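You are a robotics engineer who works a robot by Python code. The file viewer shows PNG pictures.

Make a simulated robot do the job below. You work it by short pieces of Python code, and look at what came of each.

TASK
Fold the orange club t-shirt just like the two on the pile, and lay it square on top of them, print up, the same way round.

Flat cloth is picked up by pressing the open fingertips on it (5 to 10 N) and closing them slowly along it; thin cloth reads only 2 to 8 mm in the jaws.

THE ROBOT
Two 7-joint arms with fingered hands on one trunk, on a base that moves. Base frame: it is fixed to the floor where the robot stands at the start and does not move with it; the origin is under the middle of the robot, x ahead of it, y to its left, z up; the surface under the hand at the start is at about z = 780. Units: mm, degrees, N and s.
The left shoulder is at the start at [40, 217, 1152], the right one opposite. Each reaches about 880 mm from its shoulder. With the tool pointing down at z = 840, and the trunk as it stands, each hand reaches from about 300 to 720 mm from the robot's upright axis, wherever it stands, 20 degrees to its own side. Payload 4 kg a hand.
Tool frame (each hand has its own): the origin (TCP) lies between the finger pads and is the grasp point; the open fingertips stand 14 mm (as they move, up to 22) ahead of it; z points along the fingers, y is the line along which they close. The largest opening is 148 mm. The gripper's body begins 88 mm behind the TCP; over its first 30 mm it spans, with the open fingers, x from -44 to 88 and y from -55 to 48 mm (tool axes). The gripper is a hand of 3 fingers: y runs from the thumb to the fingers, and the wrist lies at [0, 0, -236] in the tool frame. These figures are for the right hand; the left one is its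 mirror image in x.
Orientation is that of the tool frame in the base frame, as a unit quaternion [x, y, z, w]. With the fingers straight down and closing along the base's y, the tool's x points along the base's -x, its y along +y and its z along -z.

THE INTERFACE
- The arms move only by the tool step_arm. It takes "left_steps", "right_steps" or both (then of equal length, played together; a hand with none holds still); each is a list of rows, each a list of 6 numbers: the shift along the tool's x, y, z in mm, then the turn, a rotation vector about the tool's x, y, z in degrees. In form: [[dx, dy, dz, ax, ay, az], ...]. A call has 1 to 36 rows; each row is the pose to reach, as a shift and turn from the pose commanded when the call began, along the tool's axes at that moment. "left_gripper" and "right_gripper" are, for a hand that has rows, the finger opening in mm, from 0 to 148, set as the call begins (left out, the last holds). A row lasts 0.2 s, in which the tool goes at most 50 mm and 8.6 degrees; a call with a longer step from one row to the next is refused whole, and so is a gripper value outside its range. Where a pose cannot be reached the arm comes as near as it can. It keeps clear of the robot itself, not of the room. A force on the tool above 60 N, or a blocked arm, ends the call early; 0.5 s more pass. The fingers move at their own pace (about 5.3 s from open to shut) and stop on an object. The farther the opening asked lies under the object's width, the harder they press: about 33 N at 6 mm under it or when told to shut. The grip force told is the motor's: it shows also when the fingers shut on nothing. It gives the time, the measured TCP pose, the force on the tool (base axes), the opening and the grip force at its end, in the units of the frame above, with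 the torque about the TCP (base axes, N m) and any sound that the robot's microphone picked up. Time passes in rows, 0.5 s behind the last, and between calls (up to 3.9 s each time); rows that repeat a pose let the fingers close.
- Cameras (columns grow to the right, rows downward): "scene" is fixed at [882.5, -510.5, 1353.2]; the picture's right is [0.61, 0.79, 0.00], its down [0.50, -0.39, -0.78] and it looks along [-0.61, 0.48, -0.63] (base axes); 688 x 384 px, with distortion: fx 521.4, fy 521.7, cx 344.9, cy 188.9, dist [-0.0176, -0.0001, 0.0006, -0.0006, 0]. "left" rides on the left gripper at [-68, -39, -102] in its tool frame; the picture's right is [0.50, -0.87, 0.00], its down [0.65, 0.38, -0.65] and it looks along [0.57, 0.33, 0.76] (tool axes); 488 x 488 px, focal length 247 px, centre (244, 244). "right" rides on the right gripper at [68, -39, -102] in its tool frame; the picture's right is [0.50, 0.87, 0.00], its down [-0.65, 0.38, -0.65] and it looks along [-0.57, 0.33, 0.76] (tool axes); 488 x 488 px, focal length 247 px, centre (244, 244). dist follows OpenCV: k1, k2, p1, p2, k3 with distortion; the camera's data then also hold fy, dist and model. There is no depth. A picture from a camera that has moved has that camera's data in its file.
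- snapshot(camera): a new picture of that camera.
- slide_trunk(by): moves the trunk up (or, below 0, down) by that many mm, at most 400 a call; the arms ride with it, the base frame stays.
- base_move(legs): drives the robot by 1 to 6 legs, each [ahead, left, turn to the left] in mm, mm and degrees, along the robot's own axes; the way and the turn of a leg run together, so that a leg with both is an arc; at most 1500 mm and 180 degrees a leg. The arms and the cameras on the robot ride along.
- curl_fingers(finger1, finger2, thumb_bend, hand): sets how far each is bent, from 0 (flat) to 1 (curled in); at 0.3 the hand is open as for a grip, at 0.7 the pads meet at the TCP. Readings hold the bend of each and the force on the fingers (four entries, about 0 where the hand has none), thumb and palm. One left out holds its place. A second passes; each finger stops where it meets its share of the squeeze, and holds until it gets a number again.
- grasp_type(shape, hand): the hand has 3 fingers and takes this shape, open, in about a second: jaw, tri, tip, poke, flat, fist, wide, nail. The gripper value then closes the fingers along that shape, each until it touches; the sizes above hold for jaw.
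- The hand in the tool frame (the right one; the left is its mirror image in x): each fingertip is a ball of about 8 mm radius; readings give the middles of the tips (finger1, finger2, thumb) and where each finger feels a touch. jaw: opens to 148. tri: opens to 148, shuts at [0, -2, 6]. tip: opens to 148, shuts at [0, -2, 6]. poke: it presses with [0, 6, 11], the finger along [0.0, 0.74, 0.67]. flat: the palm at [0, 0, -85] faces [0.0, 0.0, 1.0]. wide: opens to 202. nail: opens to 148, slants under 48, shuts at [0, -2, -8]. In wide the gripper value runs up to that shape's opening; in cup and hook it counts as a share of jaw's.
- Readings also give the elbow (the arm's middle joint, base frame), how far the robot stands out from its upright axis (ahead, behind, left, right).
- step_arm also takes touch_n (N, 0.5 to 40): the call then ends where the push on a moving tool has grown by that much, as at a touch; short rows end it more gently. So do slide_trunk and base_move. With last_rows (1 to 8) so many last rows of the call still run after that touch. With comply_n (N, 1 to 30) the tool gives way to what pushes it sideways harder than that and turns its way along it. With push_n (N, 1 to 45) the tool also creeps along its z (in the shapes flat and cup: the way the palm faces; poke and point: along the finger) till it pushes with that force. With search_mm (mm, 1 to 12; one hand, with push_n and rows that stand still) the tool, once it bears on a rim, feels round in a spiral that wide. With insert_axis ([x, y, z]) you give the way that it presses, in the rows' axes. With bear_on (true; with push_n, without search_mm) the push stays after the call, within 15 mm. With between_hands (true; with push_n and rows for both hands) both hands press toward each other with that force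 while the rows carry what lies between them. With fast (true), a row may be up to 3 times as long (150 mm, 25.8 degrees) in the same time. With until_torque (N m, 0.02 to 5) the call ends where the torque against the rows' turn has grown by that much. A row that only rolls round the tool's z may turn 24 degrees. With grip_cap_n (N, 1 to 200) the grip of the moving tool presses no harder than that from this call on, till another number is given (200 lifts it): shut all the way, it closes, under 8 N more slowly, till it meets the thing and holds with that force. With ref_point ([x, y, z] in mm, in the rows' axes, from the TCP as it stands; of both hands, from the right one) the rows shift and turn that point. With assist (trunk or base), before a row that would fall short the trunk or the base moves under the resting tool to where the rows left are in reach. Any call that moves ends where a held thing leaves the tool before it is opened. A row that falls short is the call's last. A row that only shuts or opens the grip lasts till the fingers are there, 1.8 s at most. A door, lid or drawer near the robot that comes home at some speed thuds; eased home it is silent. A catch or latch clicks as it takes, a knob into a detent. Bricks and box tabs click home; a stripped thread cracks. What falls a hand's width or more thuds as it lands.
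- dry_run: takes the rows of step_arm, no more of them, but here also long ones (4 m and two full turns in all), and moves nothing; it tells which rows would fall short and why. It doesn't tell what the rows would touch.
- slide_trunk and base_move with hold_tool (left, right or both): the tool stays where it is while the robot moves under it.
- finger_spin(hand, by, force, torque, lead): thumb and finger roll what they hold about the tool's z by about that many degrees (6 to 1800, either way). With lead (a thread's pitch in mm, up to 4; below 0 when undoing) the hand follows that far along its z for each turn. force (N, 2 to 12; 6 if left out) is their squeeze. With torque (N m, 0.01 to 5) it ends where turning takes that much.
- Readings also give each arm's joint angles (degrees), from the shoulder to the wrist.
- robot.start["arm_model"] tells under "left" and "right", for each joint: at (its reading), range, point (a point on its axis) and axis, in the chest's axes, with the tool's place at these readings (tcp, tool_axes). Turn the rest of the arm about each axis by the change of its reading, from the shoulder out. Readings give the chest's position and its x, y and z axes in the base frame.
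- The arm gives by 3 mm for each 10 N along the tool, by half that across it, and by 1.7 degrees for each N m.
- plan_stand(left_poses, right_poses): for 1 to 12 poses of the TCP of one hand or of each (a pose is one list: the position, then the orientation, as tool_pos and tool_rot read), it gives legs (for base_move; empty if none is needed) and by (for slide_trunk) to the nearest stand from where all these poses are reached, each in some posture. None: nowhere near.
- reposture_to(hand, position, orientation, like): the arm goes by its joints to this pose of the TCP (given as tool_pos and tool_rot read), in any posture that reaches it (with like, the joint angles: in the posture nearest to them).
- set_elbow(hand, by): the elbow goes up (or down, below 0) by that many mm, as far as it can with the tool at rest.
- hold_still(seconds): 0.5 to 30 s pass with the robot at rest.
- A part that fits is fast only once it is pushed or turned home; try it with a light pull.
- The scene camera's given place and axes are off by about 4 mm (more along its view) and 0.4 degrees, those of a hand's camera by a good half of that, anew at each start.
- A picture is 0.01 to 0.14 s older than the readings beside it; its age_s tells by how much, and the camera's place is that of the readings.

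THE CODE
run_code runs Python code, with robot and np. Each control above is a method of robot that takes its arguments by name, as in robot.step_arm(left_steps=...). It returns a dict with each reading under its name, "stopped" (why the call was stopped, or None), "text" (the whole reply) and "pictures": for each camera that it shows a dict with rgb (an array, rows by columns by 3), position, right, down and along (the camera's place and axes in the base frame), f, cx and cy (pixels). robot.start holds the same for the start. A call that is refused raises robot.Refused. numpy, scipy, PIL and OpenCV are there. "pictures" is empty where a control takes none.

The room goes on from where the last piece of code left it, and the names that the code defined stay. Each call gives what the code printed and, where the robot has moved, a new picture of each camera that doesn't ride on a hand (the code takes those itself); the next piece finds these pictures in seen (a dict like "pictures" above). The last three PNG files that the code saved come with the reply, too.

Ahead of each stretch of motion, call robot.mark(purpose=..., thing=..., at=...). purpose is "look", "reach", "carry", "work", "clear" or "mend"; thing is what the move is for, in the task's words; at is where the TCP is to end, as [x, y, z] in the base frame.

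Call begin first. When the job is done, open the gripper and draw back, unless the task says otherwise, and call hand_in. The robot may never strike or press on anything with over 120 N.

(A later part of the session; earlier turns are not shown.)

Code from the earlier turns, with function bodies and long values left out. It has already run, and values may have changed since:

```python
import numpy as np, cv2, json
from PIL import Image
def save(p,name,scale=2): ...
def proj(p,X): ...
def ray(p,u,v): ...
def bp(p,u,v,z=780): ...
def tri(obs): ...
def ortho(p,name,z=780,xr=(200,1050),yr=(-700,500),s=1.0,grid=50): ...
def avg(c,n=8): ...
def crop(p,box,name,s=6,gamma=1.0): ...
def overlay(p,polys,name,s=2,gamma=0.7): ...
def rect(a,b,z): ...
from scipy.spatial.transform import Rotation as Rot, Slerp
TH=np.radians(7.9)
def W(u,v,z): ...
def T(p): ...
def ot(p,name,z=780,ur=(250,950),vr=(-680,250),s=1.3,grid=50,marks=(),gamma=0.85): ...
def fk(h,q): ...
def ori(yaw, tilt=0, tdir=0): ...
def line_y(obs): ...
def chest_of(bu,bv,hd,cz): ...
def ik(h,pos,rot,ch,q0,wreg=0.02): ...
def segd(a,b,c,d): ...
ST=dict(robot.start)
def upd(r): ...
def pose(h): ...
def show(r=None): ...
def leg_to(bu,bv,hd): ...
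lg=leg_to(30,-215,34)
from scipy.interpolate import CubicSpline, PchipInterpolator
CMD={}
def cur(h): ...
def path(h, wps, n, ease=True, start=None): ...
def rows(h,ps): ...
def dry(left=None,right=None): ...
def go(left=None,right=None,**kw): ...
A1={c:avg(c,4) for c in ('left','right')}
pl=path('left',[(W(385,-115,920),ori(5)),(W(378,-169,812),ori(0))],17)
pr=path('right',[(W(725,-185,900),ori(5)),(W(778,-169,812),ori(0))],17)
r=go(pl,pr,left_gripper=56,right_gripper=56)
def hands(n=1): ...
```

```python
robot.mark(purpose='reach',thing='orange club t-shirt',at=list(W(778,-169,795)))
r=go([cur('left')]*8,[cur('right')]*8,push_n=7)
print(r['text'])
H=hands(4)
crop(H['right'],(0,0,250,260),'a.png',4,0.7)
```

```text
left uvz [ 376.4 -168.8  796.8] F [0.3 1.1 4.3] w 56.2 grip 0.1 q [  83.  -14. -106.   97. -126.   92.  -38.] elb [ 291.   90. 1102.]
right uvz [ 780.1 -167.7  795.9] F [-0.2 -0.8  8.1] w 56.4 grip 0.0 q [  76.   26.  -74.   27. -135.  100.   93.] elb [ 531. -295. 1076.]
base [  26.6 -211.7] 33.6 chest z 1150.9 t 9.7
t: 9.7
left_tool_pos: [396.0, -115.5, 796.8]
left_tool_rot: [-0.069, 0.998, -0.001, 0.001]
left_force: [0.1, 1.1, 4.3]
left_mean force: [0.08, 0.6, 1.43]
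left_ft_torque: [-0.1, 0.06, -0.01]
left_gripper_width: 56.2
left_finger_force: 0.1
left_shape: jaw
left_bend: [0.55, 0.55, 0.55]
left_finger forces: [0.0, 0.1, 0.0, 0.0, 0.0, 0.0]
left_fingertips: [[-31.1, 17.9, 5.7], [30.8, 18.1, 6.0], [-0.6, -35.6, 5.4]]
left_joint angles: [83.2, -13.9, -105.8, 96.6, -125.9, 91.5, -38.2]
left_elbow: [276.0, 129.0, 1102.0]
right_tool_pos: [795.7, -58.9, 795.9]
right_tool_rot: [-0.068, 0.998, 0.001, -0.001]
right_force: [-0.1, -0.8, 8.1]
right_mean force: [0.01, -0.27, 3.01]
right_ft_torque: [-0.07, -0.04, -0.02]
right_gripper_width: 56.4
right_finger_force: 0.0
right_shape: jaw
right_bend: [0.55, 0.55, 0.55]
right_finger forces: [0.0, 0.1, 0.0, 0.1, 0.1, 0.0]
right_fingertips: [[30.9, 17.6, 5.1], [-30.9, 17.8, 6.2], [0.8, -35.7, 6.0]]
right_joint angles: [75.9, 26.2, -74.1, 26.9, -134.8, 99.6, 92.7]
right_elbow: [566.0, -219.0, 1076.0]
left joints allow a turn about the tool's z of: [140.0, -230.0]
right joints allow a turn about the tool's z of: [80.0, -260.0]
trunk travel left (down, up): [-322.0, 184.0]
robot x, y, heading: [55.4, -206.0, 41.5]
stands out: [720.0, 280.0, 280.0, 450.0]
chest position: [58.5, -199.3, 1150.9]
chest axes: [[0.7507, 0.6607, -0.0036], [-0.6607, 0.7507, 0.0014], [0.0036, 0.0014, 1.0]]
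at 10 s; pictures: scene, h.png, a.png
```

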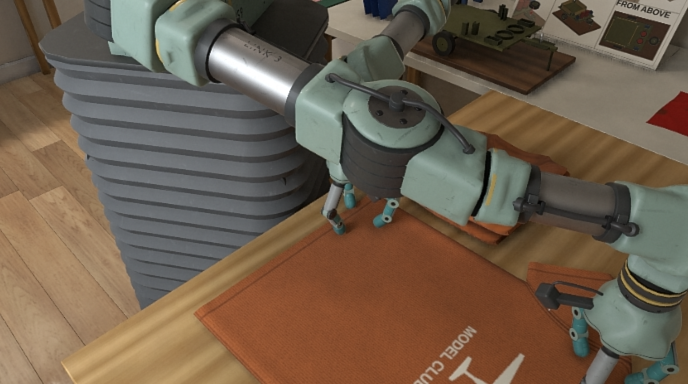

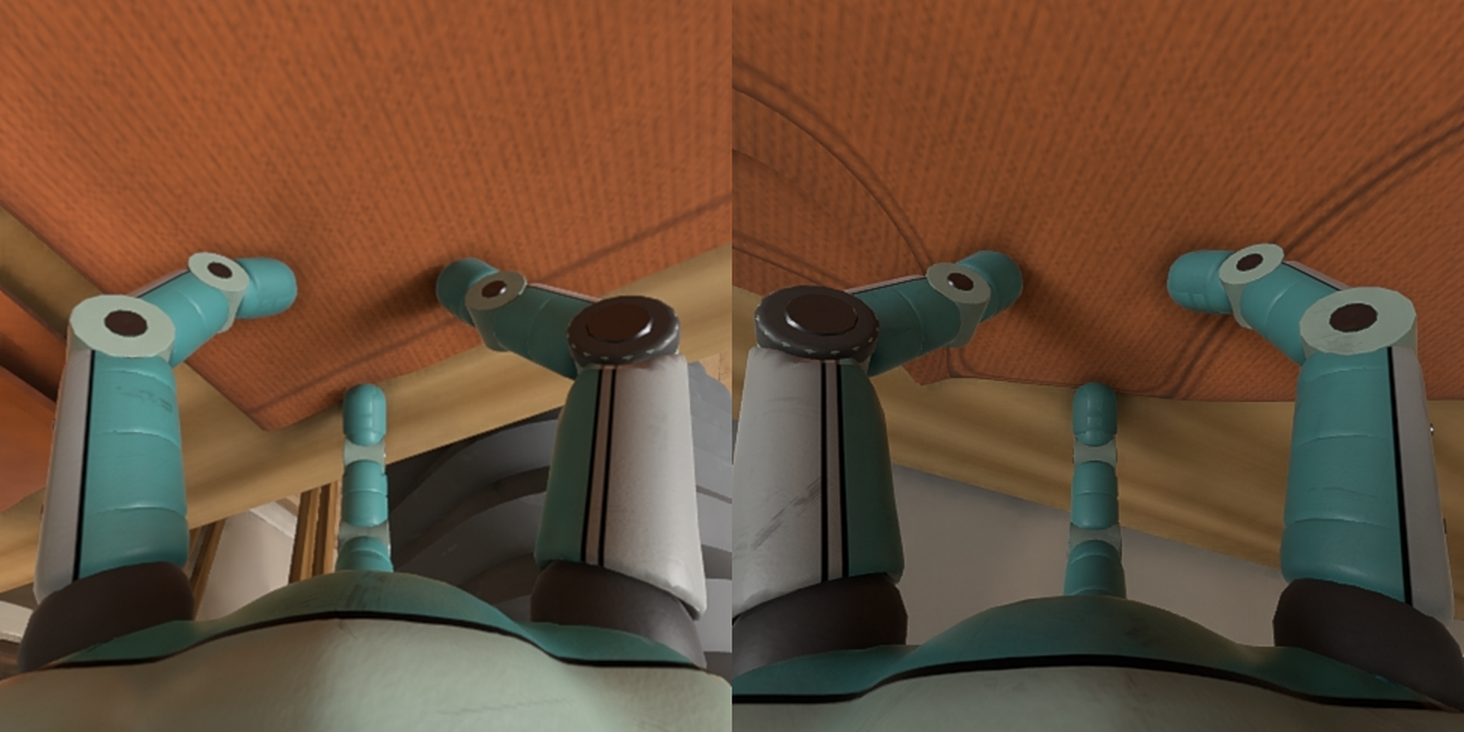

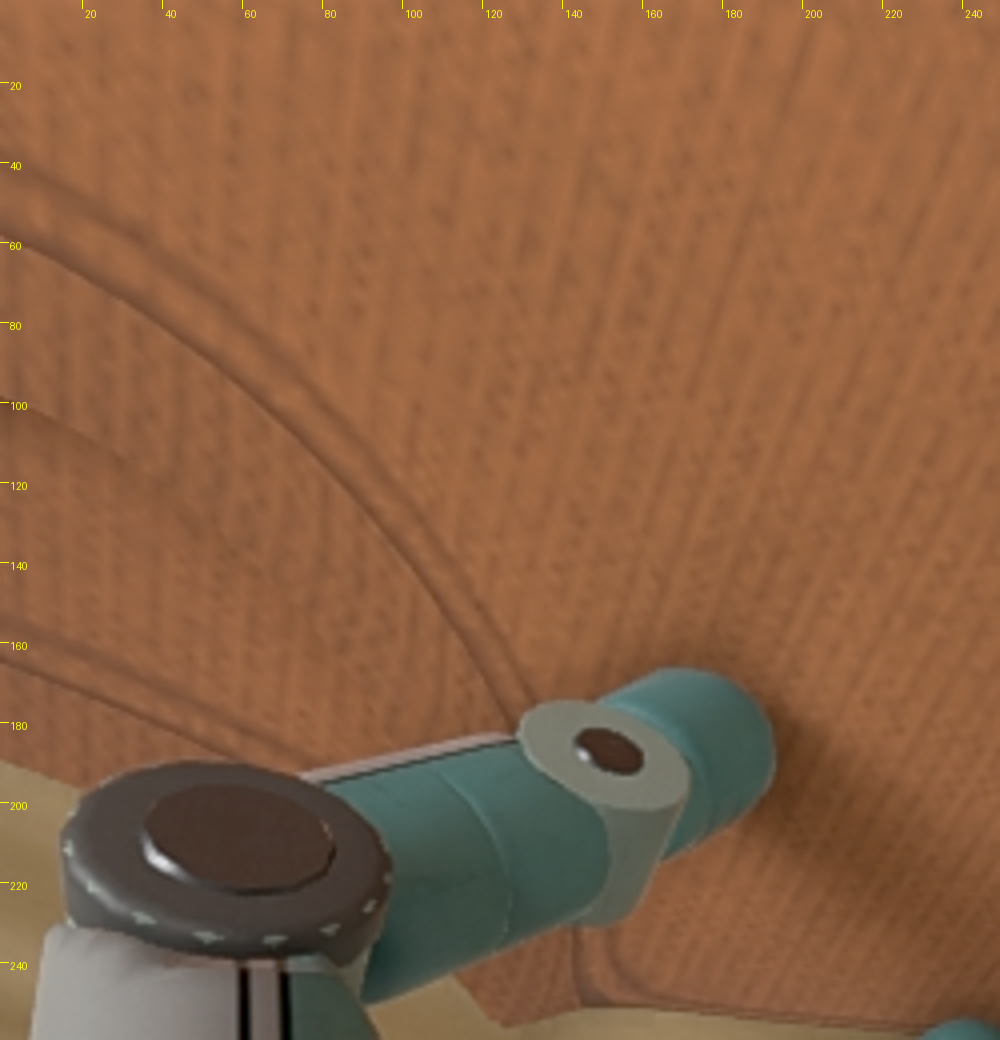

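```python
for dl in (0,60,120):
    ql=np.array(ST['left_joint angles']); qr=np.array(ST['right_joint angles'])
    qr=qr.copy(); qr[6]-=dl
    seq=[((27,-212,33.6,1151),(377,-169,1000,0,0),(770,-190,1000,0,0)),
         ((27,-212,33.6,1335),(450,-140,1190,-40,0),(755,-397,1190,-40,0)),
         ((45,-345,0,1335),(450,-140,1190,-40,0),(755,-397,1190,-40,0)),
         ((45,-345,0,1335),(740,-150,1180,-90,25),(740,-550,1180,-90,25)),
         ((45,-345,0,1151),(560,-150,1000,-90,25),(560,-550,1000,-90,25)),
         ((45,-345,0,1151),(350,-150,805,-90,15),(350,-550,805,-90,15))]
    print('delta',dl)
    for b,l,r_ in seq:
        ch=chest_of(*b)
        ql,el,pl=ik('left',W(*l[:3]),ori(l[3],l[4]),ch,ql)
        qr,er,pr=ik('right',W(*r_[:3]),ori(r_[3]+dl,r_[4]),ch,qr)
        print('  L',ql.round(),round(el,1),'R',qr.round(),round(er,1),pr[3].round())
```

```text
delta 0
  L [ 104.  -12.  -88.   97. -110.  106.  -48.] 0.0 R [  96.   34.  -85.   41. -137.  124.   87.] 0.0 [ 352. -396.   39.]
  L [ 107.  -14.  -93.   79. -105.  104. -105.] 0.0 R [  96.   62.  -81.   62. -142.  131.  115.] 0.0 [ 231. -524.   26.]
  L [ 109.   46.  -98.  121. -110.  108.  -91.] 0.0 R [  97.   -9.  -85.   11. -130.  114.  112.] 39.7 [ 388. -130.   49.]
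  L [ 103.   27. -105.   71. -117.   80. -157.] 0.0 R [  96.    0.  -79.    3. -131.   96.  154.] 67.5 [ 398. -188.   48.]
  L [ 110.   44. -105.  120. -129.   91. -129.] 0.0 R [ 100.   -0.  -79.    3. -144.  124.  140.] 207.3 [ 394. -185.   69.]
  L [  73.   47. -105.  143. -163.  104. -112.] 30.7 R [  69.   -1.  -69.    3. -152.  116.  146.] 329.6 [ 380. -179. -116.]
delta 60
  L [ 104.  -12.  -88.   97. -110.  106.  -48.] 0.0 R [  96.   34.  -85.   41. -137.  124.   27.] 0.0 [ 352. -396.   39.]
  L [ 107.  -14.  -93.   79. -105.  104. -105.] 0.0 R [  96.   62.  -81.   62. -142.  131.   55.] 0.0 [ 231. -524.   26.]
  L [ 109.   46.  -98.  121. -110.  108.  -91.] 0.0 R [  97.   -9.  -85.   11. -130.  114.   52.] 39.7 [ 388. -130.   49.]
  L [ 103.   27. -105.   71. -117.   80. -157.] 0.0 R [  96.    0.  -79.    3. -130.   96.   94.] 67.5 [ 398. -188.   48.]
  L [ 110.   44. -105.  120. -129.   91. -129.] 0.0 R [ 100.   -0.  -80.    3. -143.  124.   80.] 207.2 [ 394. -185.   68.]
  L [  73.   47. -105.  143. -163.  104. -112.] 30.7 R [  69.   -1.  -69.    3. -151.  116.   86.] 329.6 [ 380. -179. -116.]
delta 120
  L [ 104.  -12.  -88.   97. -110.  106.  -48.] 0.0 R [  96.   34.  -85.   41. -137.  124.  -33.] 0.0 [ 352. -396.   39.]
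  L [ 107.  -14.  -93.   79. -105.  104. -105.] 0.0 R [  96.   62.  -81.   62. -142.  131.   -5.] 0.0 [ 231. -524.   26.]
  L [ 109.   46.  -98.  121. -110.  108.  -91.] 0.0 R [  97.   -9.  -85.   11. -131.  114.   -8.] 39.6 [ 388. -130.   49.]
  L [ 103.   27. -105.   71. -117.   80. -157.] 0.0 R [  96.    0.  -79.    3. -131.   96.   34.] 67.5 [ 398. -188.   48.]
  L [ 110.   44. -105.  120. -129.   91. -129.] 0.0 R [ 100.   -0.  -79.    3. -144.  124.   20.] 207.3 [ 394. -185.   69.]
  L [  73.   47. -105.  143. -163.  104. -112.] 30.7 R [  69.   -1.  -69.    3. -152.  116.   26.] 329.6 [ 380. -179. -116.]
at 10 s; pictures: none, as the robot has not moved
```

```python
def sweep(seq,dl=(0,0),q0=None,n=5):
    ql,qr=q0 or (np.array(ST['left_joint angles']),np.array(ST['right_joint angles']))
    A=[np.concatenate(s).astype(float) for s in seq]; prev=A[0]
    for a in A:
        em=[0,0]
        for t in np.linspace(0,1,n+1)[1:]:
            x=prev+(a-prev)*t; ch=chest_of(*x[:4]); l=x[4:9]; r_=x[9:14]
            ql=ql.copy(); qr=qr.copy(); ql[3]=max(ql[3],35); qr[3]=max(qr[3],35)
            ql,el,pl=ik('left',W(*l[:3]),ori(l[3]+dl[0],l[4]),ch,ql)
            qr,er,pr=ik('right',W(*r_[:3]),ori(r_[3]+dl[1],r_[4]),ch,qr)
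            em=[max(em[0],el),max(em[1],er)]
        print('  L',ql.round(),round(em[0],1),pl[3].round(),'R',qr.round(),round(em[1],1),pr[3].round()); prev=a
seq=[((27,-212,33.6,1151),(377,-169,800,0,0),(780,-168,800,0,0)),
     ((27,-212,33.6,1151),(400,-140,1000,-45,0),(683,-423,1000,-45,0)),
     ((27,-212,33.6,1335),(400,-140,1184,-45,0),(683,-423,1184,-45,0)),
     ((30,-345,0,1335),(400,-140,1184,-45,0),(683,-423,1184,-45,0)),
     ((30,-345,0,1335),(740,-150,1180,-90,20),(740,-550,1180,-90,20)),
     ((30,-345,0,1335),(560,-150,1000,-90,20),(560,-550,1000,-90,20)),
     ((30,-345,0,1335),(350,-150,805,-90,20),(350,-550,805,-90,20))]
qr=np.array(ST['right_joint angles']); qr[6]-=60
sweep(seq,(0,60),(np.array(ST['left_joint angles']),qr))
```

```text
L [  83.  -14. -106.   95. -125.   91.  -40.] 0.0 [380. 103. -47.] R [  77.   21.  -74.   15. -134.   98.   27.] 0.1 [ 380. -320.  -67.]
  L [ 108.   -9.  -93.   94. -104.  100.  -98.] 0.0 [374. 129. 108.] R [  88.   75.  -72.   86. -142.  135.   69.] 0.0 [ 158. -560.    8.]
  L [ 108.   -9.  -93.   94. -104.  100.  -98.] 0.0 [374. 129. 108.] R [  88.   75.  -72.   86. -142.  135.   69.] 0.0 [ 158. -560.    8.]
  L [ 112.   48. -100.  129. -107.  104.  -89.] 0.0 [284. 470.  94.] R [  94.    1.  -76.   33. -144.  126.   61.] 0.0 [ 399. -194.   36.]
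  L [ 103.   21. -106.   57. -110.   84. -168.] 0.0 [379. 324.  71.] R [  84.   21.  -59.   57. -159.  114.  112.] 0.0 [ 386. -320.  -20.]
  L [  89.   40. -111.  109. -141.   77. -122.] 0.0 [334. 430. -14.] R [  59.   42.  -68.  109. -163.  107.  147.] 0.0 [ 290. -437. -140.]
  L [  79.   24. -145.  116. -163.   63.  -74.] 60.2 [366. 350. -86.] R [  40.   52.  -88.  115. -163.   73.  171.] 71.3 [ 197. -485. -186.]
at 10 s; pictures: none, as the robot has not moved
```

```python
seq=[((27,-212,33.6,1151),(377,-169,800,0,0),(780,-168,800,0,0)),
     ((27,-212,33.6,1151),(400,-140,1040,-50,0),(657,-446,1040,-50,0)),
     ((27,-212,33.6,1291),(400,-140,1180,-50,0),(657,-446,1180,-50,0)),
     ((45,-345,0,1291),(400,-140,1180,-50,0),(657,-446,1180,-50,0)),
     ((45,-345,0,1291),(740,-150,1180,-90,12),(740,-550,1180,-90,12)),
     ((45,-345,0,1291),(560,-150,1000,-90,10),(560,-550,1000,-90,10)),
     ((45,-345,0,1291),(350,-150,805,-90,0),(350,-550,805,-90,0)),
     ((45,-345,0,1151),(350,-150,805,-90,0),(350,-550,805,-90,0)),
     ((45,-345,0,1151),(350,-150,805,-90,10),(350,-550,805,-90,10))]
qr=np.array(ST['right_joint angles']); qr[6]-=120
sweep(seq,(0,120),(np.array(ST['left_joint angles']),qr))
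```

```text
L [  83.  -14. -106.   95. -125.   91.  -40.] 0.0 [380. 103. -47.] R [  77.   21.  -74.   15. -134.   98.  -33.] 0.1 [ 379. -320.  -67.]
  L [ 112.   -9.  -90.   91. -101.  104. -107.] 0.0 [365. 131. 134.] R [  96.   79.  -75.   90. -147.  146.    7.] 0.0 [ 133. -568.   21.]
  L [ 112.   -9.  -90.   91. -101.  104. -107.] 0.0 [365. 131. 134.] R [  96.   79.  -75.   90. -147.  146.    7.] 0.0 [ 133. -568.   21.]
  L [ 116.   49.  -96.  129. -103.  110.  -96.] 0.0 [274. 472. 113.] R [  95.   12.  -73.   56. -148.  138.   12.] 0.0 [ 396. -264.   43.]
  L [ 113.   18. -123.   56.  -90.   84. -171.] 20.4 [367. 306. 128.] R [  92.   16.  -62.   45. -159.  125.   40.] 0.0 [ 393. -292.   28.]
  L [ 107.   34. -127.  106. -112.   67. -127.] 0.0 [343. 403.  75.] R [  61.   38.  -59.  106. -163.  127.   71.] 0.0 [ 307. -421. -132.]
  L [  78.   36. -134.  123. -150.   67.  -94.] 0.0 [334. 414. -81.] R [  43.   48.  -86.  123. -163.   98.  107.] 0.0 [ 220. -467. -191.]
  L [  98.   40. -130.  140. -134.   74.  -98.] 0.0 [329. 436.  26.] R [  59.   51.  -81.  140. -152.  116.  107.] 0.0 [ 255. -482. -121.]
  L [  85.   45. -116.  143. -153.   93. -104.] 16.9 [311. 457. -37.] R [  58.   52.  -83.  143. -163.  116.  110.] 17.5 [ 250. -483. -127.]
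at 10 s; pictures: none, as the robot has not moved
```

```python
robot.mark(purpose='mend',thing='orange club t-shirt',at=list(W(778,-169,797)))
def rollrows(h,d):
    p,q=cur(h); p1=p+[0,0,9]
    return [(p1,q)]+[(p1,Rot.from_euler('z',a,degrees=True)*q) for a in np.linspace(0,d,7)[1:]]
pl=rollrows('left',120); pr=rollrows('right',120)
d=dry(pl,pr)
if 'every row is in reach' in d['text']:
    r=go(pl,pr)
    robot.mark(purpose='reach',thing='orange club t-shirt',at=list(W(778,-169,795)))
    r=go([(W(377,-169,cur('left')[0][2]-2),ori(120))]*7,[(W(779,-169,cur('right')[0][2]-2),ori(120))]*7,push_n=7)
    H=hands(2)
```

```text
left_steps max step 9.0 20.0
right_steps max step 9.0 20.0
every row is in reach
left fingertips at the last pose, as now bent (base frame): [[363.0, -102.0, 798.0], [401.0, -151.0, 798.0], [425.0, -93.0, 798.0]]
right fingertips at the last pose, as now bent (base frame): [[797.0, -96.0, 798.0], [759.0, -47.0, 797.0], [820.0, -38.0, 797.0]]
left uvz [ 377.  -168.4  803.6] F [-0.1  0.3 -0.1] w 56.5 grip 0.1 q [  72.  -12.  -94.   97. -145.  113.   68.] elb [ 276.   92. 1040.]
right uvz [ 779.4 -168.3  800.7] F [-0.1 -0.2  0.1] w 55.8 grip 0.0 q [  79.   28.  -86.   31. -124.   97.  -23.] elb [ 534. -304. 1088.]
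base [  26.6 -211.7] 33.6 chest z 1151.0 t 11.9
left uvz [ 377.1 -168.8  796.6] F [-0.6  1.4  7.1] w 54.8 grip 0.0 q [  71.  -12.  -94.   96. -145.  112.   68.] elb [ 275.   90. 1036.]
right uvz [ 778.5 -168.4  796.3] F [-0.3 -0.1  6.1] w 56.1 grip 0.1 q [  78.   27.  -86.   29. -123.   96.  -24.] elb [ 534. -300. 1085.]
base [  26.6 -211.7] 33.6 chest z 1151.0 t 14.0
at 14 s; pictures: scene, h.png
```

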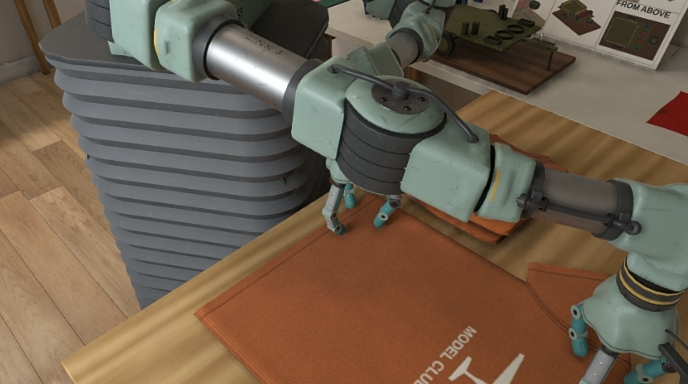

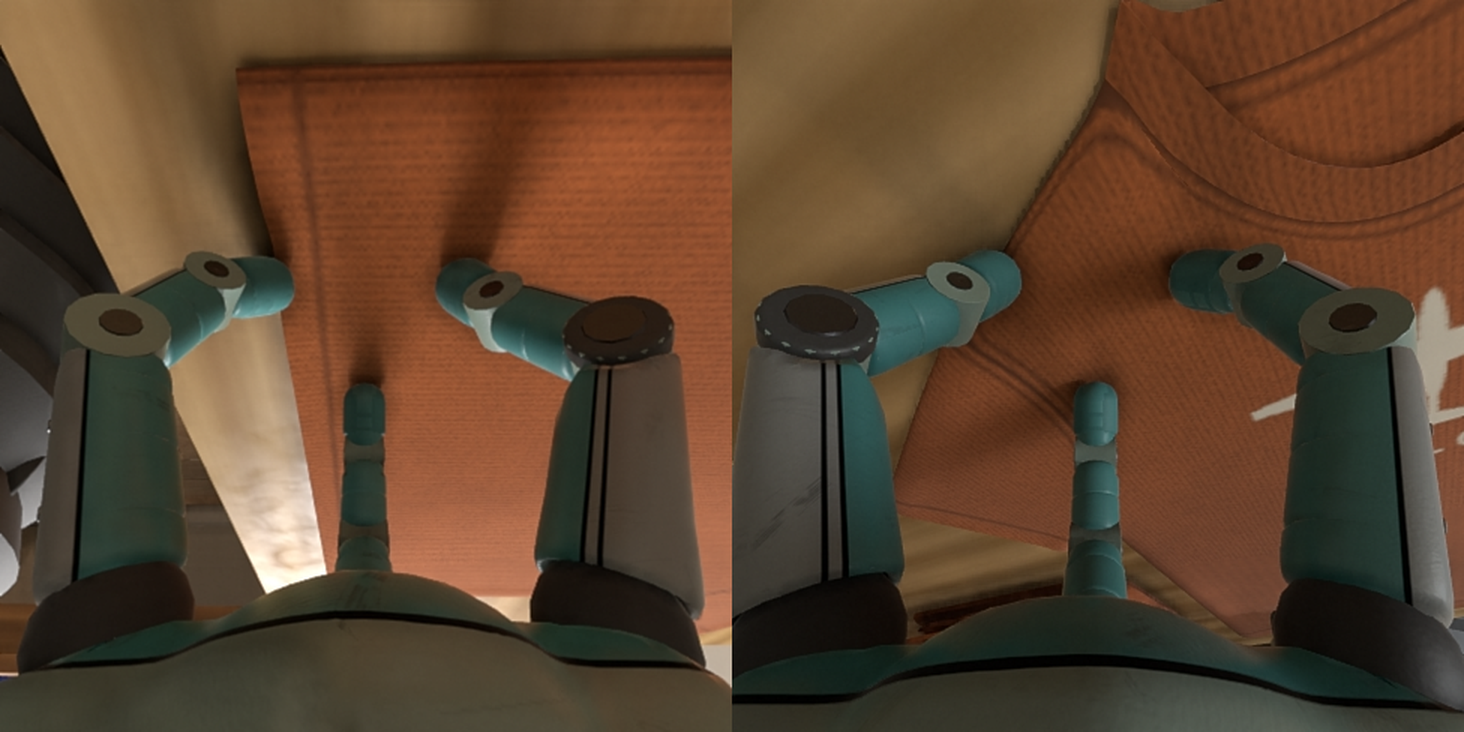

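```python
robot.mark(purpose='reach',thing='orange club t-shirt',at=list(W(778,-169,796)))
r=go([cur('left')]*12,[cur('right')]*12,push_n=7,left_gripper=0,right_gripper=0)
print(r['left_fingertips'],r['right_fingertips'],r['left_finger forces'],r['right_finger forces'])
H=hands(2)
```

```text
left uvz [ 378.2 -168.4  796. ] F [1.2 0.  7.4] w 7.3 grip 32.6 q [  71.  -12.  -94.   96. -145.  112.   68.] elb [ 274.   91. 1036.]
right uvz [ 779.6 -168.2  795.3] F [-0.3 -0.3  6.7] w 6.6 grip 33.3 q [  78.   27.  -86.   27. -123.   96.  -25.] elb [ 532. -296. 1084.]
base [  26.6 -211.7] 33.6 chest z 1151.1 t 19.2
[[-8.3, 2.1, 4.4], [8.0, 2.2, 6.1], [0.3, -10.9, 4.4]] [[10.4, 10.6, 5.6], [-12.1, 8.0, 0.2], [0.7, -1.1, 4.7]] [0.0, 0.1, 0.1, 0.0, 0.1, 0.0] [0.0, 0.0, 0.0, 0.0, 0.1, 0.0]
at 19 s; pictures: scene, h.png
```

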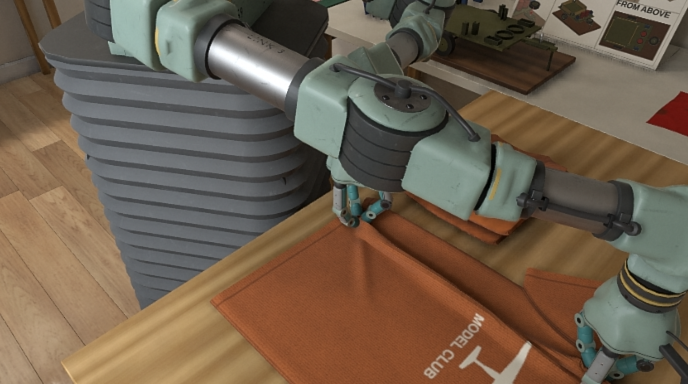

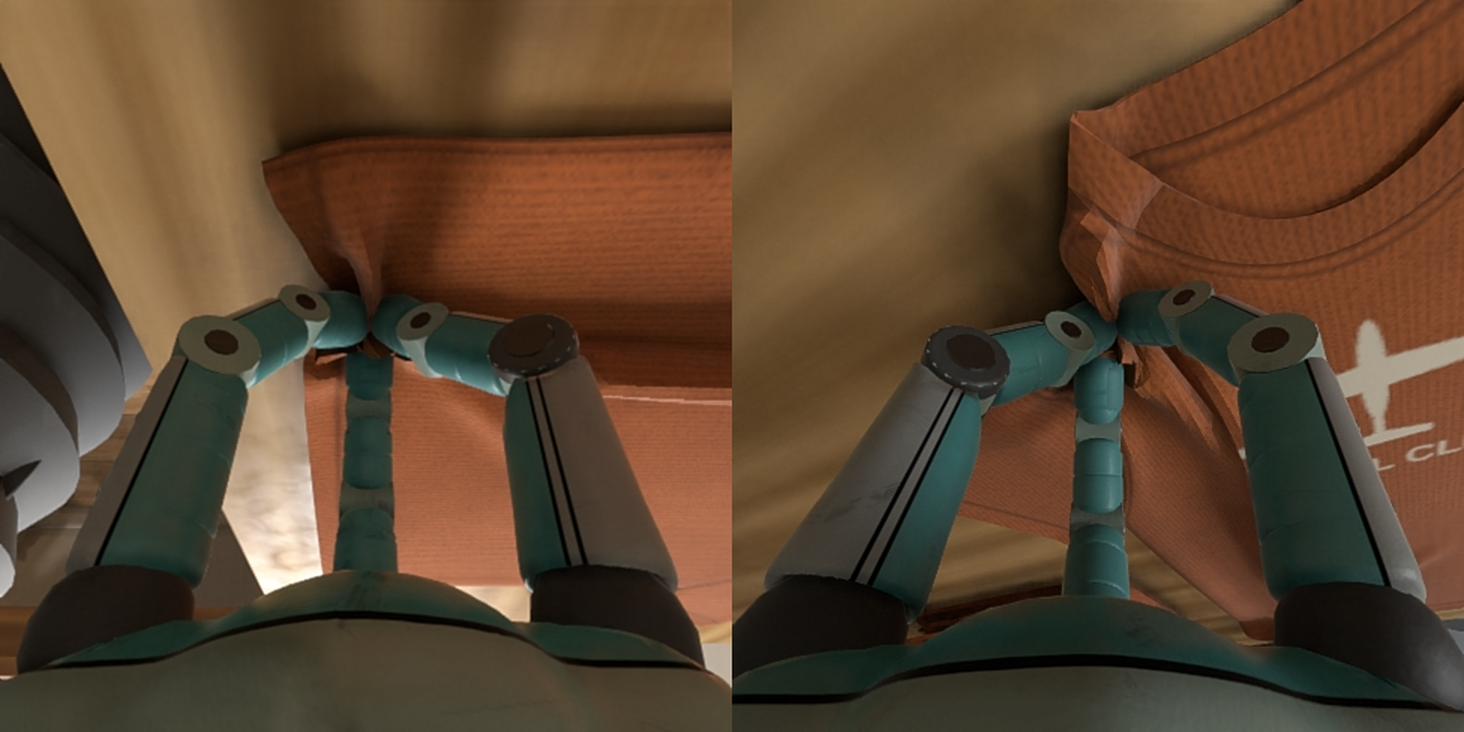

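```python
def pair(lu,lv,z,th,tilt=0,D=399,dl=(120,120)):
    c,s=np.cos(np.radians(th)),np.sin(np.radians(th))
    return (W(lu,lv,z),ori(th+dl[0],tilt)),(W(lu+D*c,lv+D*s,z),ori(th+dl[1],tilt))
def pairpath(keys,n,ease=True,**kw):
    K=np.array(keys,float)
    d=np.linalg.norm(np.diff(K[:,:3],axis=0),axis=1)+np.abs(np.diff(K[:,3]))*4+1e-3
    s=np.r_[0,np.cumsum(d)]/d.sum(); t=np.arange(1,n+1)/n
    if ease: t=0.5*t+0.5*(3*t*t-2*t**3)
    X=PchipInterpolator(s,K)(np.clip(t,0,s[-1])); ps=[pair(*x,**kw) for x in X]
    return [p[0] for p in ps],[p[1] for p in ps]
pl,pr=pairpath([(378,-168.5,796,0),(378,-168,860,-3),(386,-158,950,-22),(400,-140,1040,-50)],22)
d=dry(pl,pr)
robot.mark(purpose='work',thing='orange club t-shirt',at=list(pr[-1][0]))
if 'every row is in reach' in d['text']:
    r=go(pl[:9],pr[:9]); H=hands(2)
```

```text
left_steps max step 14.8 3.4
right_steps max step 24.5 3.4
every row is in reach
left fingertips at the last pose, as now bent (base frame): [[415.0, -75.0, 1033.0], [411.0, -91.0, 1031.0], [426.0, -86.0, 1032.0]]
right fingertips at the last pose, as now bent (base frame): [[695.0, -362.0, 1032.0], [702.0, -340.0, 1037.0], [709.0, -354.0, 1032.0]]
left uvz [ 381.5 -163.3  913.6] F [ 0.3  0.1 -0.9] w 7.2 grip 33.1 q [  86.  -12.  -86.  100. -133.  117.   56.] elb [ 291.  101. 1127.]
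right uvz [ 766.6 -253.8  914.8] F [-1.4  0.5 -0.4] w 6.3 grip 32.9 q [  90.   48.  -89.   59. -126.  110.   -9.] elb [ 540. -428. 1152.]
base [  26.6 -211.7] 33.6 chest z 1151.0 t 22.4
at 22 s; pictures: scene, h.png
```

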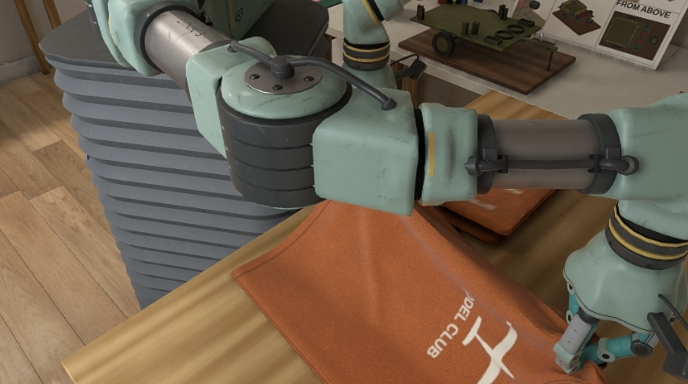

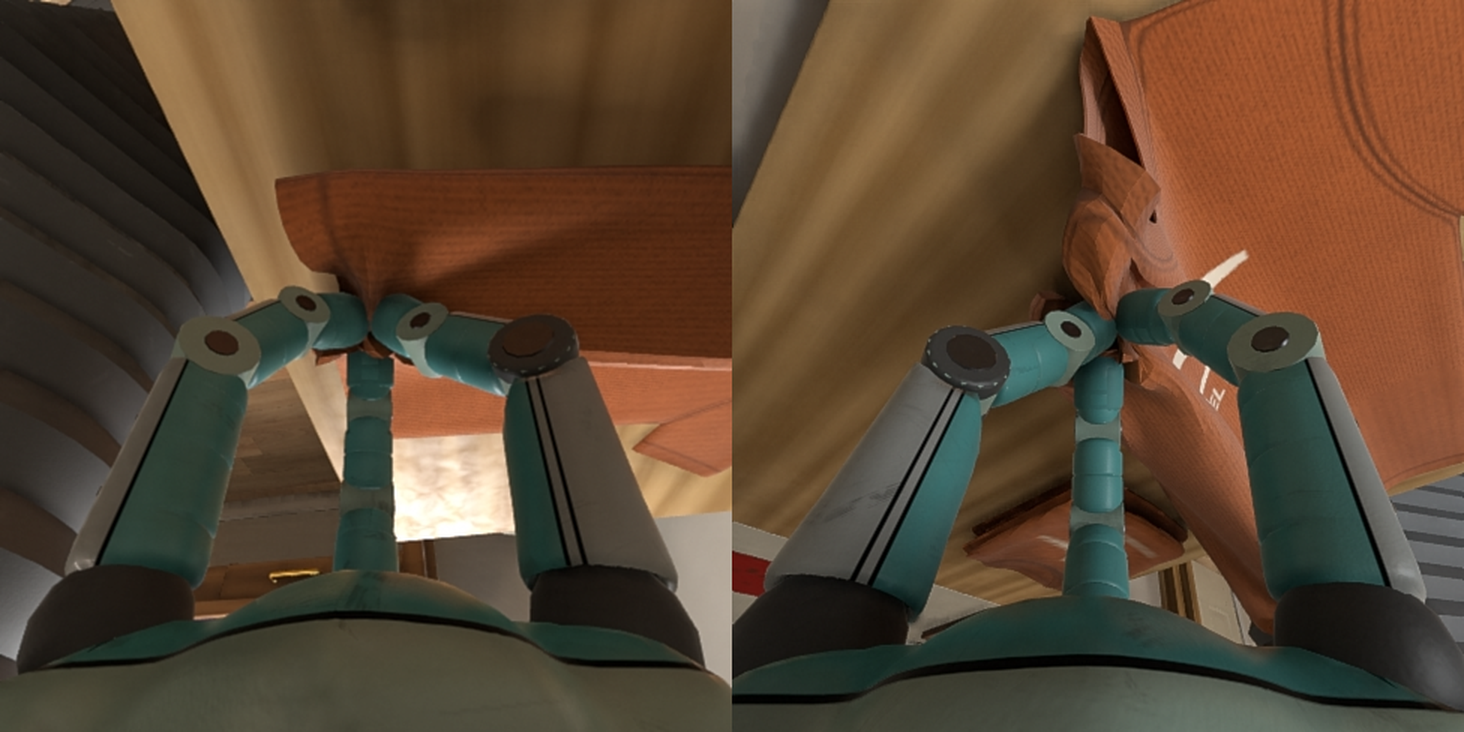

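```python
r=go(pl[9:],pr[9:])
robot.mark(purpose='work',thing='orange club t-shirt',at=list(pr[-1][0]+[0,0,140]))
r=upd(robot.slide_trunk(by=140)); CMD.clear(); show(r)
H=hands(2)
```

```text
left uvz [ 400.  -140.1 1037.5] F [ 0.4 -0.2 -0.9] w 7.3 grip 33.2 q [ 103.  -10.  -81.   93. -117.  119.   11.] elb [ 278.  111. 1238.]
right uvz [ 655.4 -444.2 1040.6] F [-0.7  0.9 -0.4] w 6.1 grip 33.0 q [ 112.   80.  -92.   92. -139.  140.   13.] elb [ 447. -613. 1187.]
base [  26.6 -211.7] 33.6 chest z 1153.1 t 25.6
left uvz [ 400.7 -139.9 1177. ] F [ 0.7 -0.3 -0.7] w 7.3 grip 33.0 q [ 103.  -10.  -80.   93. -118.  119.   11.] elb [ 278.  112. 1376.]
right uvz [ 656.  -444.3 1180.7] F [-1.1  1.1 -0.5] w 6.1 grip 33.1 q [ 112.   80.  -92.   92. -140.  140.   12.] elb [ 447. -612. 1326.]
base [  26.6 -211.7] 33.6 chest z 1291.9 t 28.0
at 28 s; pictures: scene, h.png
```

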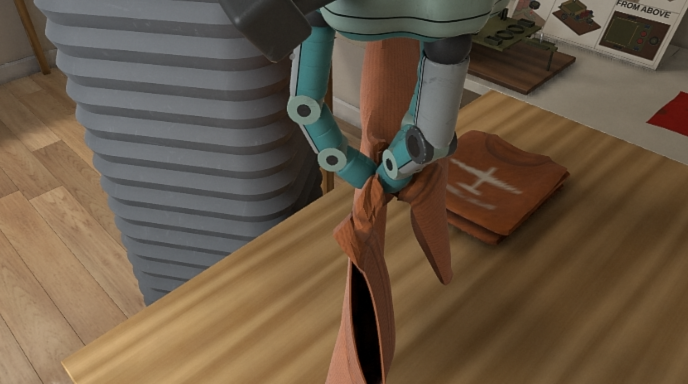

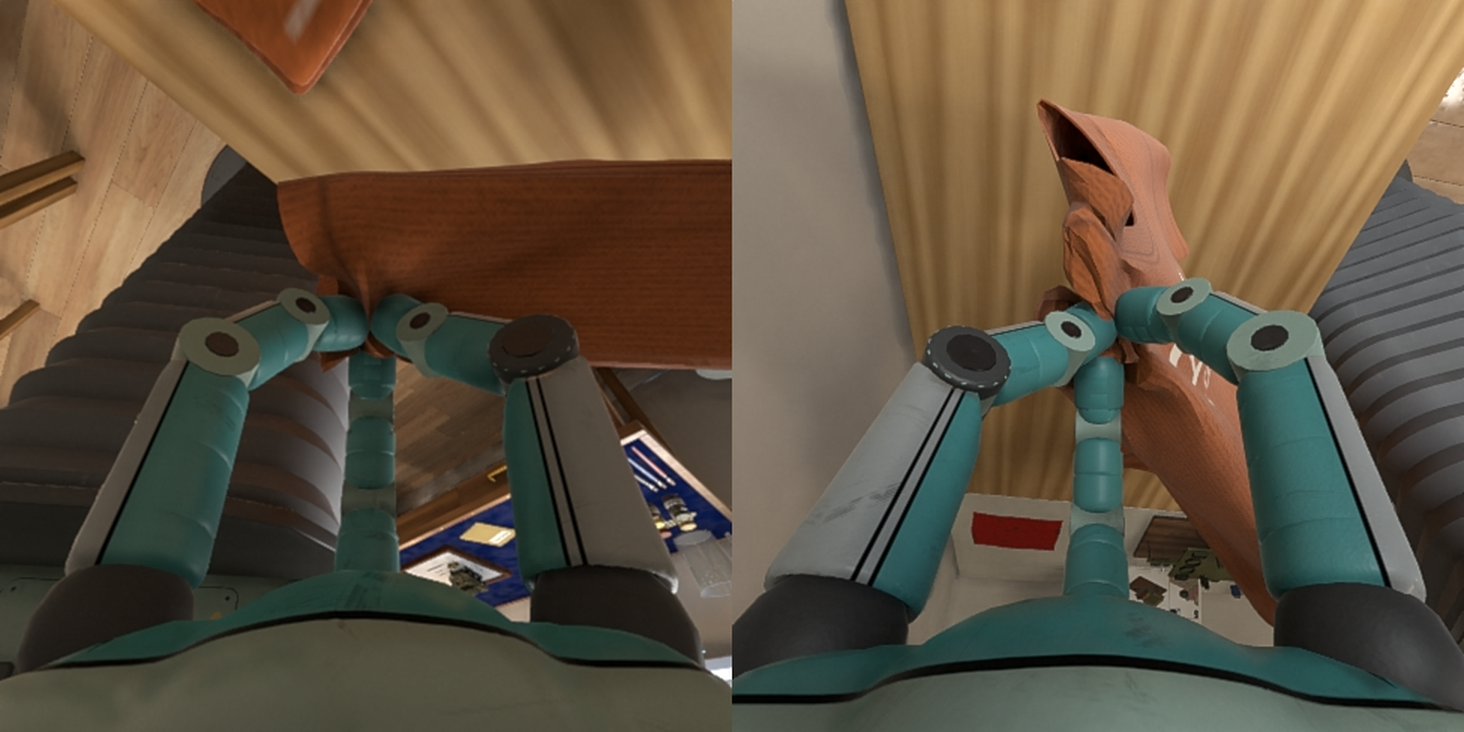

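```python
lg=leg_to(40,-335,0); print(lg)
robot.mark(purpose='work',thing='orange club t-shirt',at=list(pose('right')[0]))
r=upd(robot.base_move(legs=[lg],hold_tool='both')); CMD.clear(); show(r)
print([l for l in r['text'].split('\n') if 'allow' in l or 'stands' in l])
H=hands(2)
```

```text
[-23.113383457400637, -123.72607349398713, -33.6]
left uvz [ 400.9 -140.6 1178. ] F [ 0.6 -1.1 -0.1] w 7.3 grip 32.8 q [ 102.   46.  -77.  130. -114.  126.   22.] elb [ 350.  127. 1354.]
right uvz [ 654.8 -446.7 1181.7] F [-1.   0.7 -0.5] w 6.1 grip 33.3 q [ 101.   15.  -86.   58. -129.  126.   20.] elb [ 431. -614. 1364.]
base [  36.6 -330.4] -0.6 chest z 1291.8 t 33.5
['stands out: [670.0, 280.0, 530.0, 350.0]']
at 34 s; pictures: scene, h.png
```

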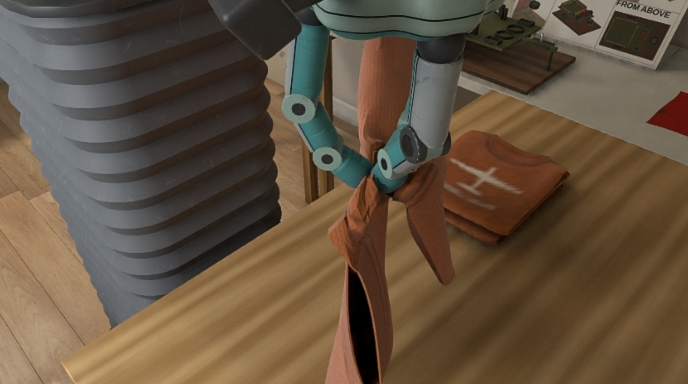

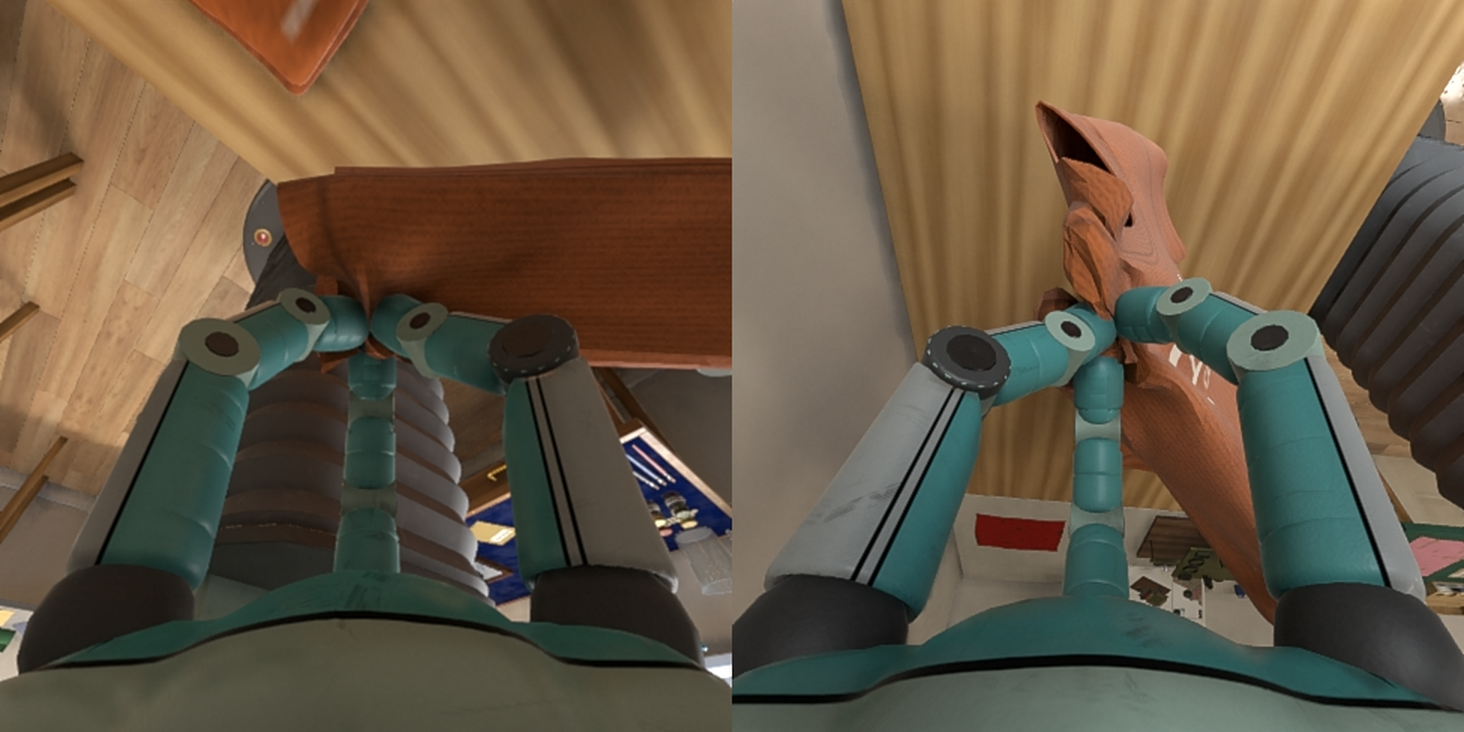

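```python
keys1=[(401,-140.5,1179,-50,0),(600,-135,1182,-74,8),(775,-135,1178,-90,22)]
keys2=[(775,-135,1178,-90,22),(752,-135,1150,-90,22),(690,-135,1098,-90,20),(560,-135,985,-90,13),(420,-135,850,-90,4),(380,-135,820,-90,1),(352,-135,806,-90,0)]
pl1,pr1=pairpath(keys1,14); pl2,pr2=pairpath(keys2,22)
d=dry(pl1+pl2,pr1+pr2)
```

```text
left_steps max step 33.4 4.0
right_steps max step 32.1 4.0
every row is in reach
left fingertips at the last pose, as now bent (base frame): [[371.0, -81.0, 802.0], [359.0, -92.0, 800.0], [374.0, -96.0, 802.0]]
right fingertips at the last pose, as now bent (base frame): [[407.0, -482.0, 799.0], [427.0, -469.0, 805.0], [423.0, -483.0, 799.0]]
at 35 s; pictures: scene
```

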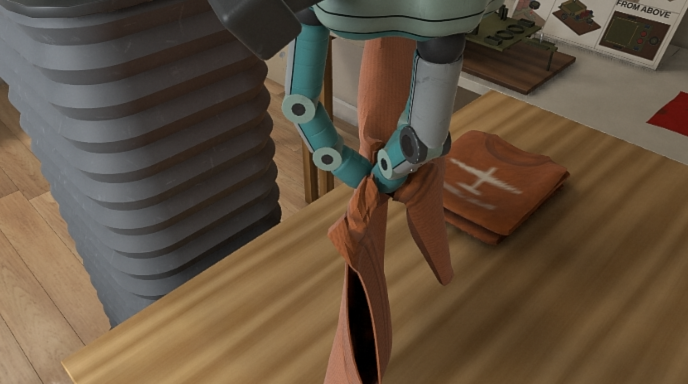

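```python
robot.mark(purpose='work',thing='orange club t-shirt',at=list(pr2[-1][0]))
r=go(pl1+pl2[:10],pr1+pr2[:10]); H=hands(2)
```

```text
left uvz [ 588.6 -137.  1011.3] F [ 1.2 -1.3 -0.4] w 7.3 grip 33.5 q [  87.   41.  -95.  105. -136.   93.  -20.] elb [ 377.  100. 1274.]
right uvz [ 588.3 -536.  1010. ] F [ 0.2  1.6 -0.2] w 6.1 grip 33.0 q [  74.   40.  -76.  104. -149.  108.   86.] elb [ 363. -764. 1216.]
base [  36.7 -330.3] -0.6 chest z 1290.8 t 40.7
at 41 s; pictures: scene, h.png
```

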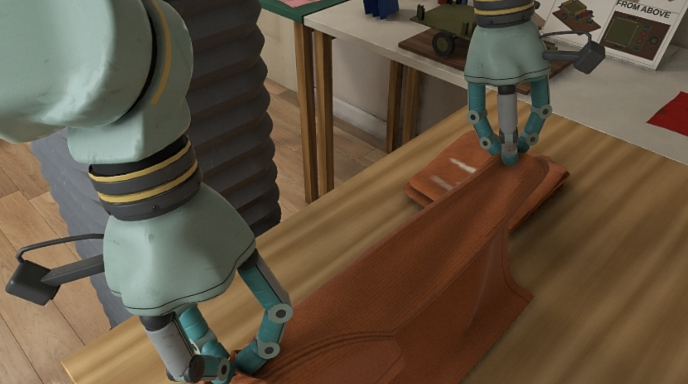

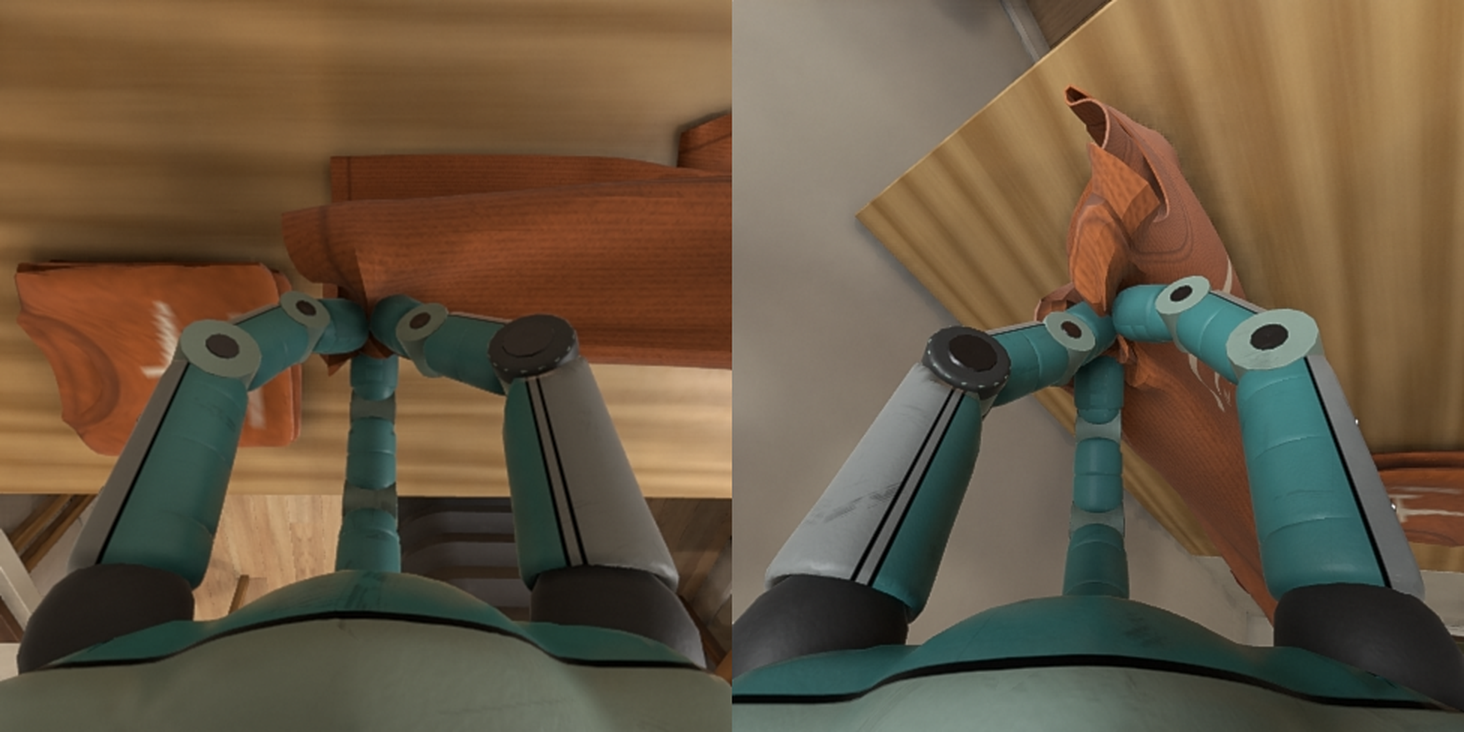

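```python
ot(H['left'],'a.png',z=783)
r=go(pl2[10:],pr2[10:]); H=hands(2)
ot(seen['scene'],None); S2=avg('scene',3); ot(S2,'b.png',z=785)
```

```text
left uvz [ 351.6 -137.8  805.8] F [ 0.9 -0.3  0.3] w 7.3 grip 33.0 q [  59.   45. -105.  124. -157.   88.    3.] elb [ 316.  123. 1140.]
right uvz [ 351.9 -535.9  805. ] F [0.1 0.9 0.3] w 6.1 grip 33.1 q [  43.   47.  -84.  123. -164.  100.  105.] elb [ 261. -797. 1095.]
base [  36.7 -330.3] -0.6 chest z 1290.8 t 45.6
at 46 s; pictures: scene, a.png, h.png, b.png
```

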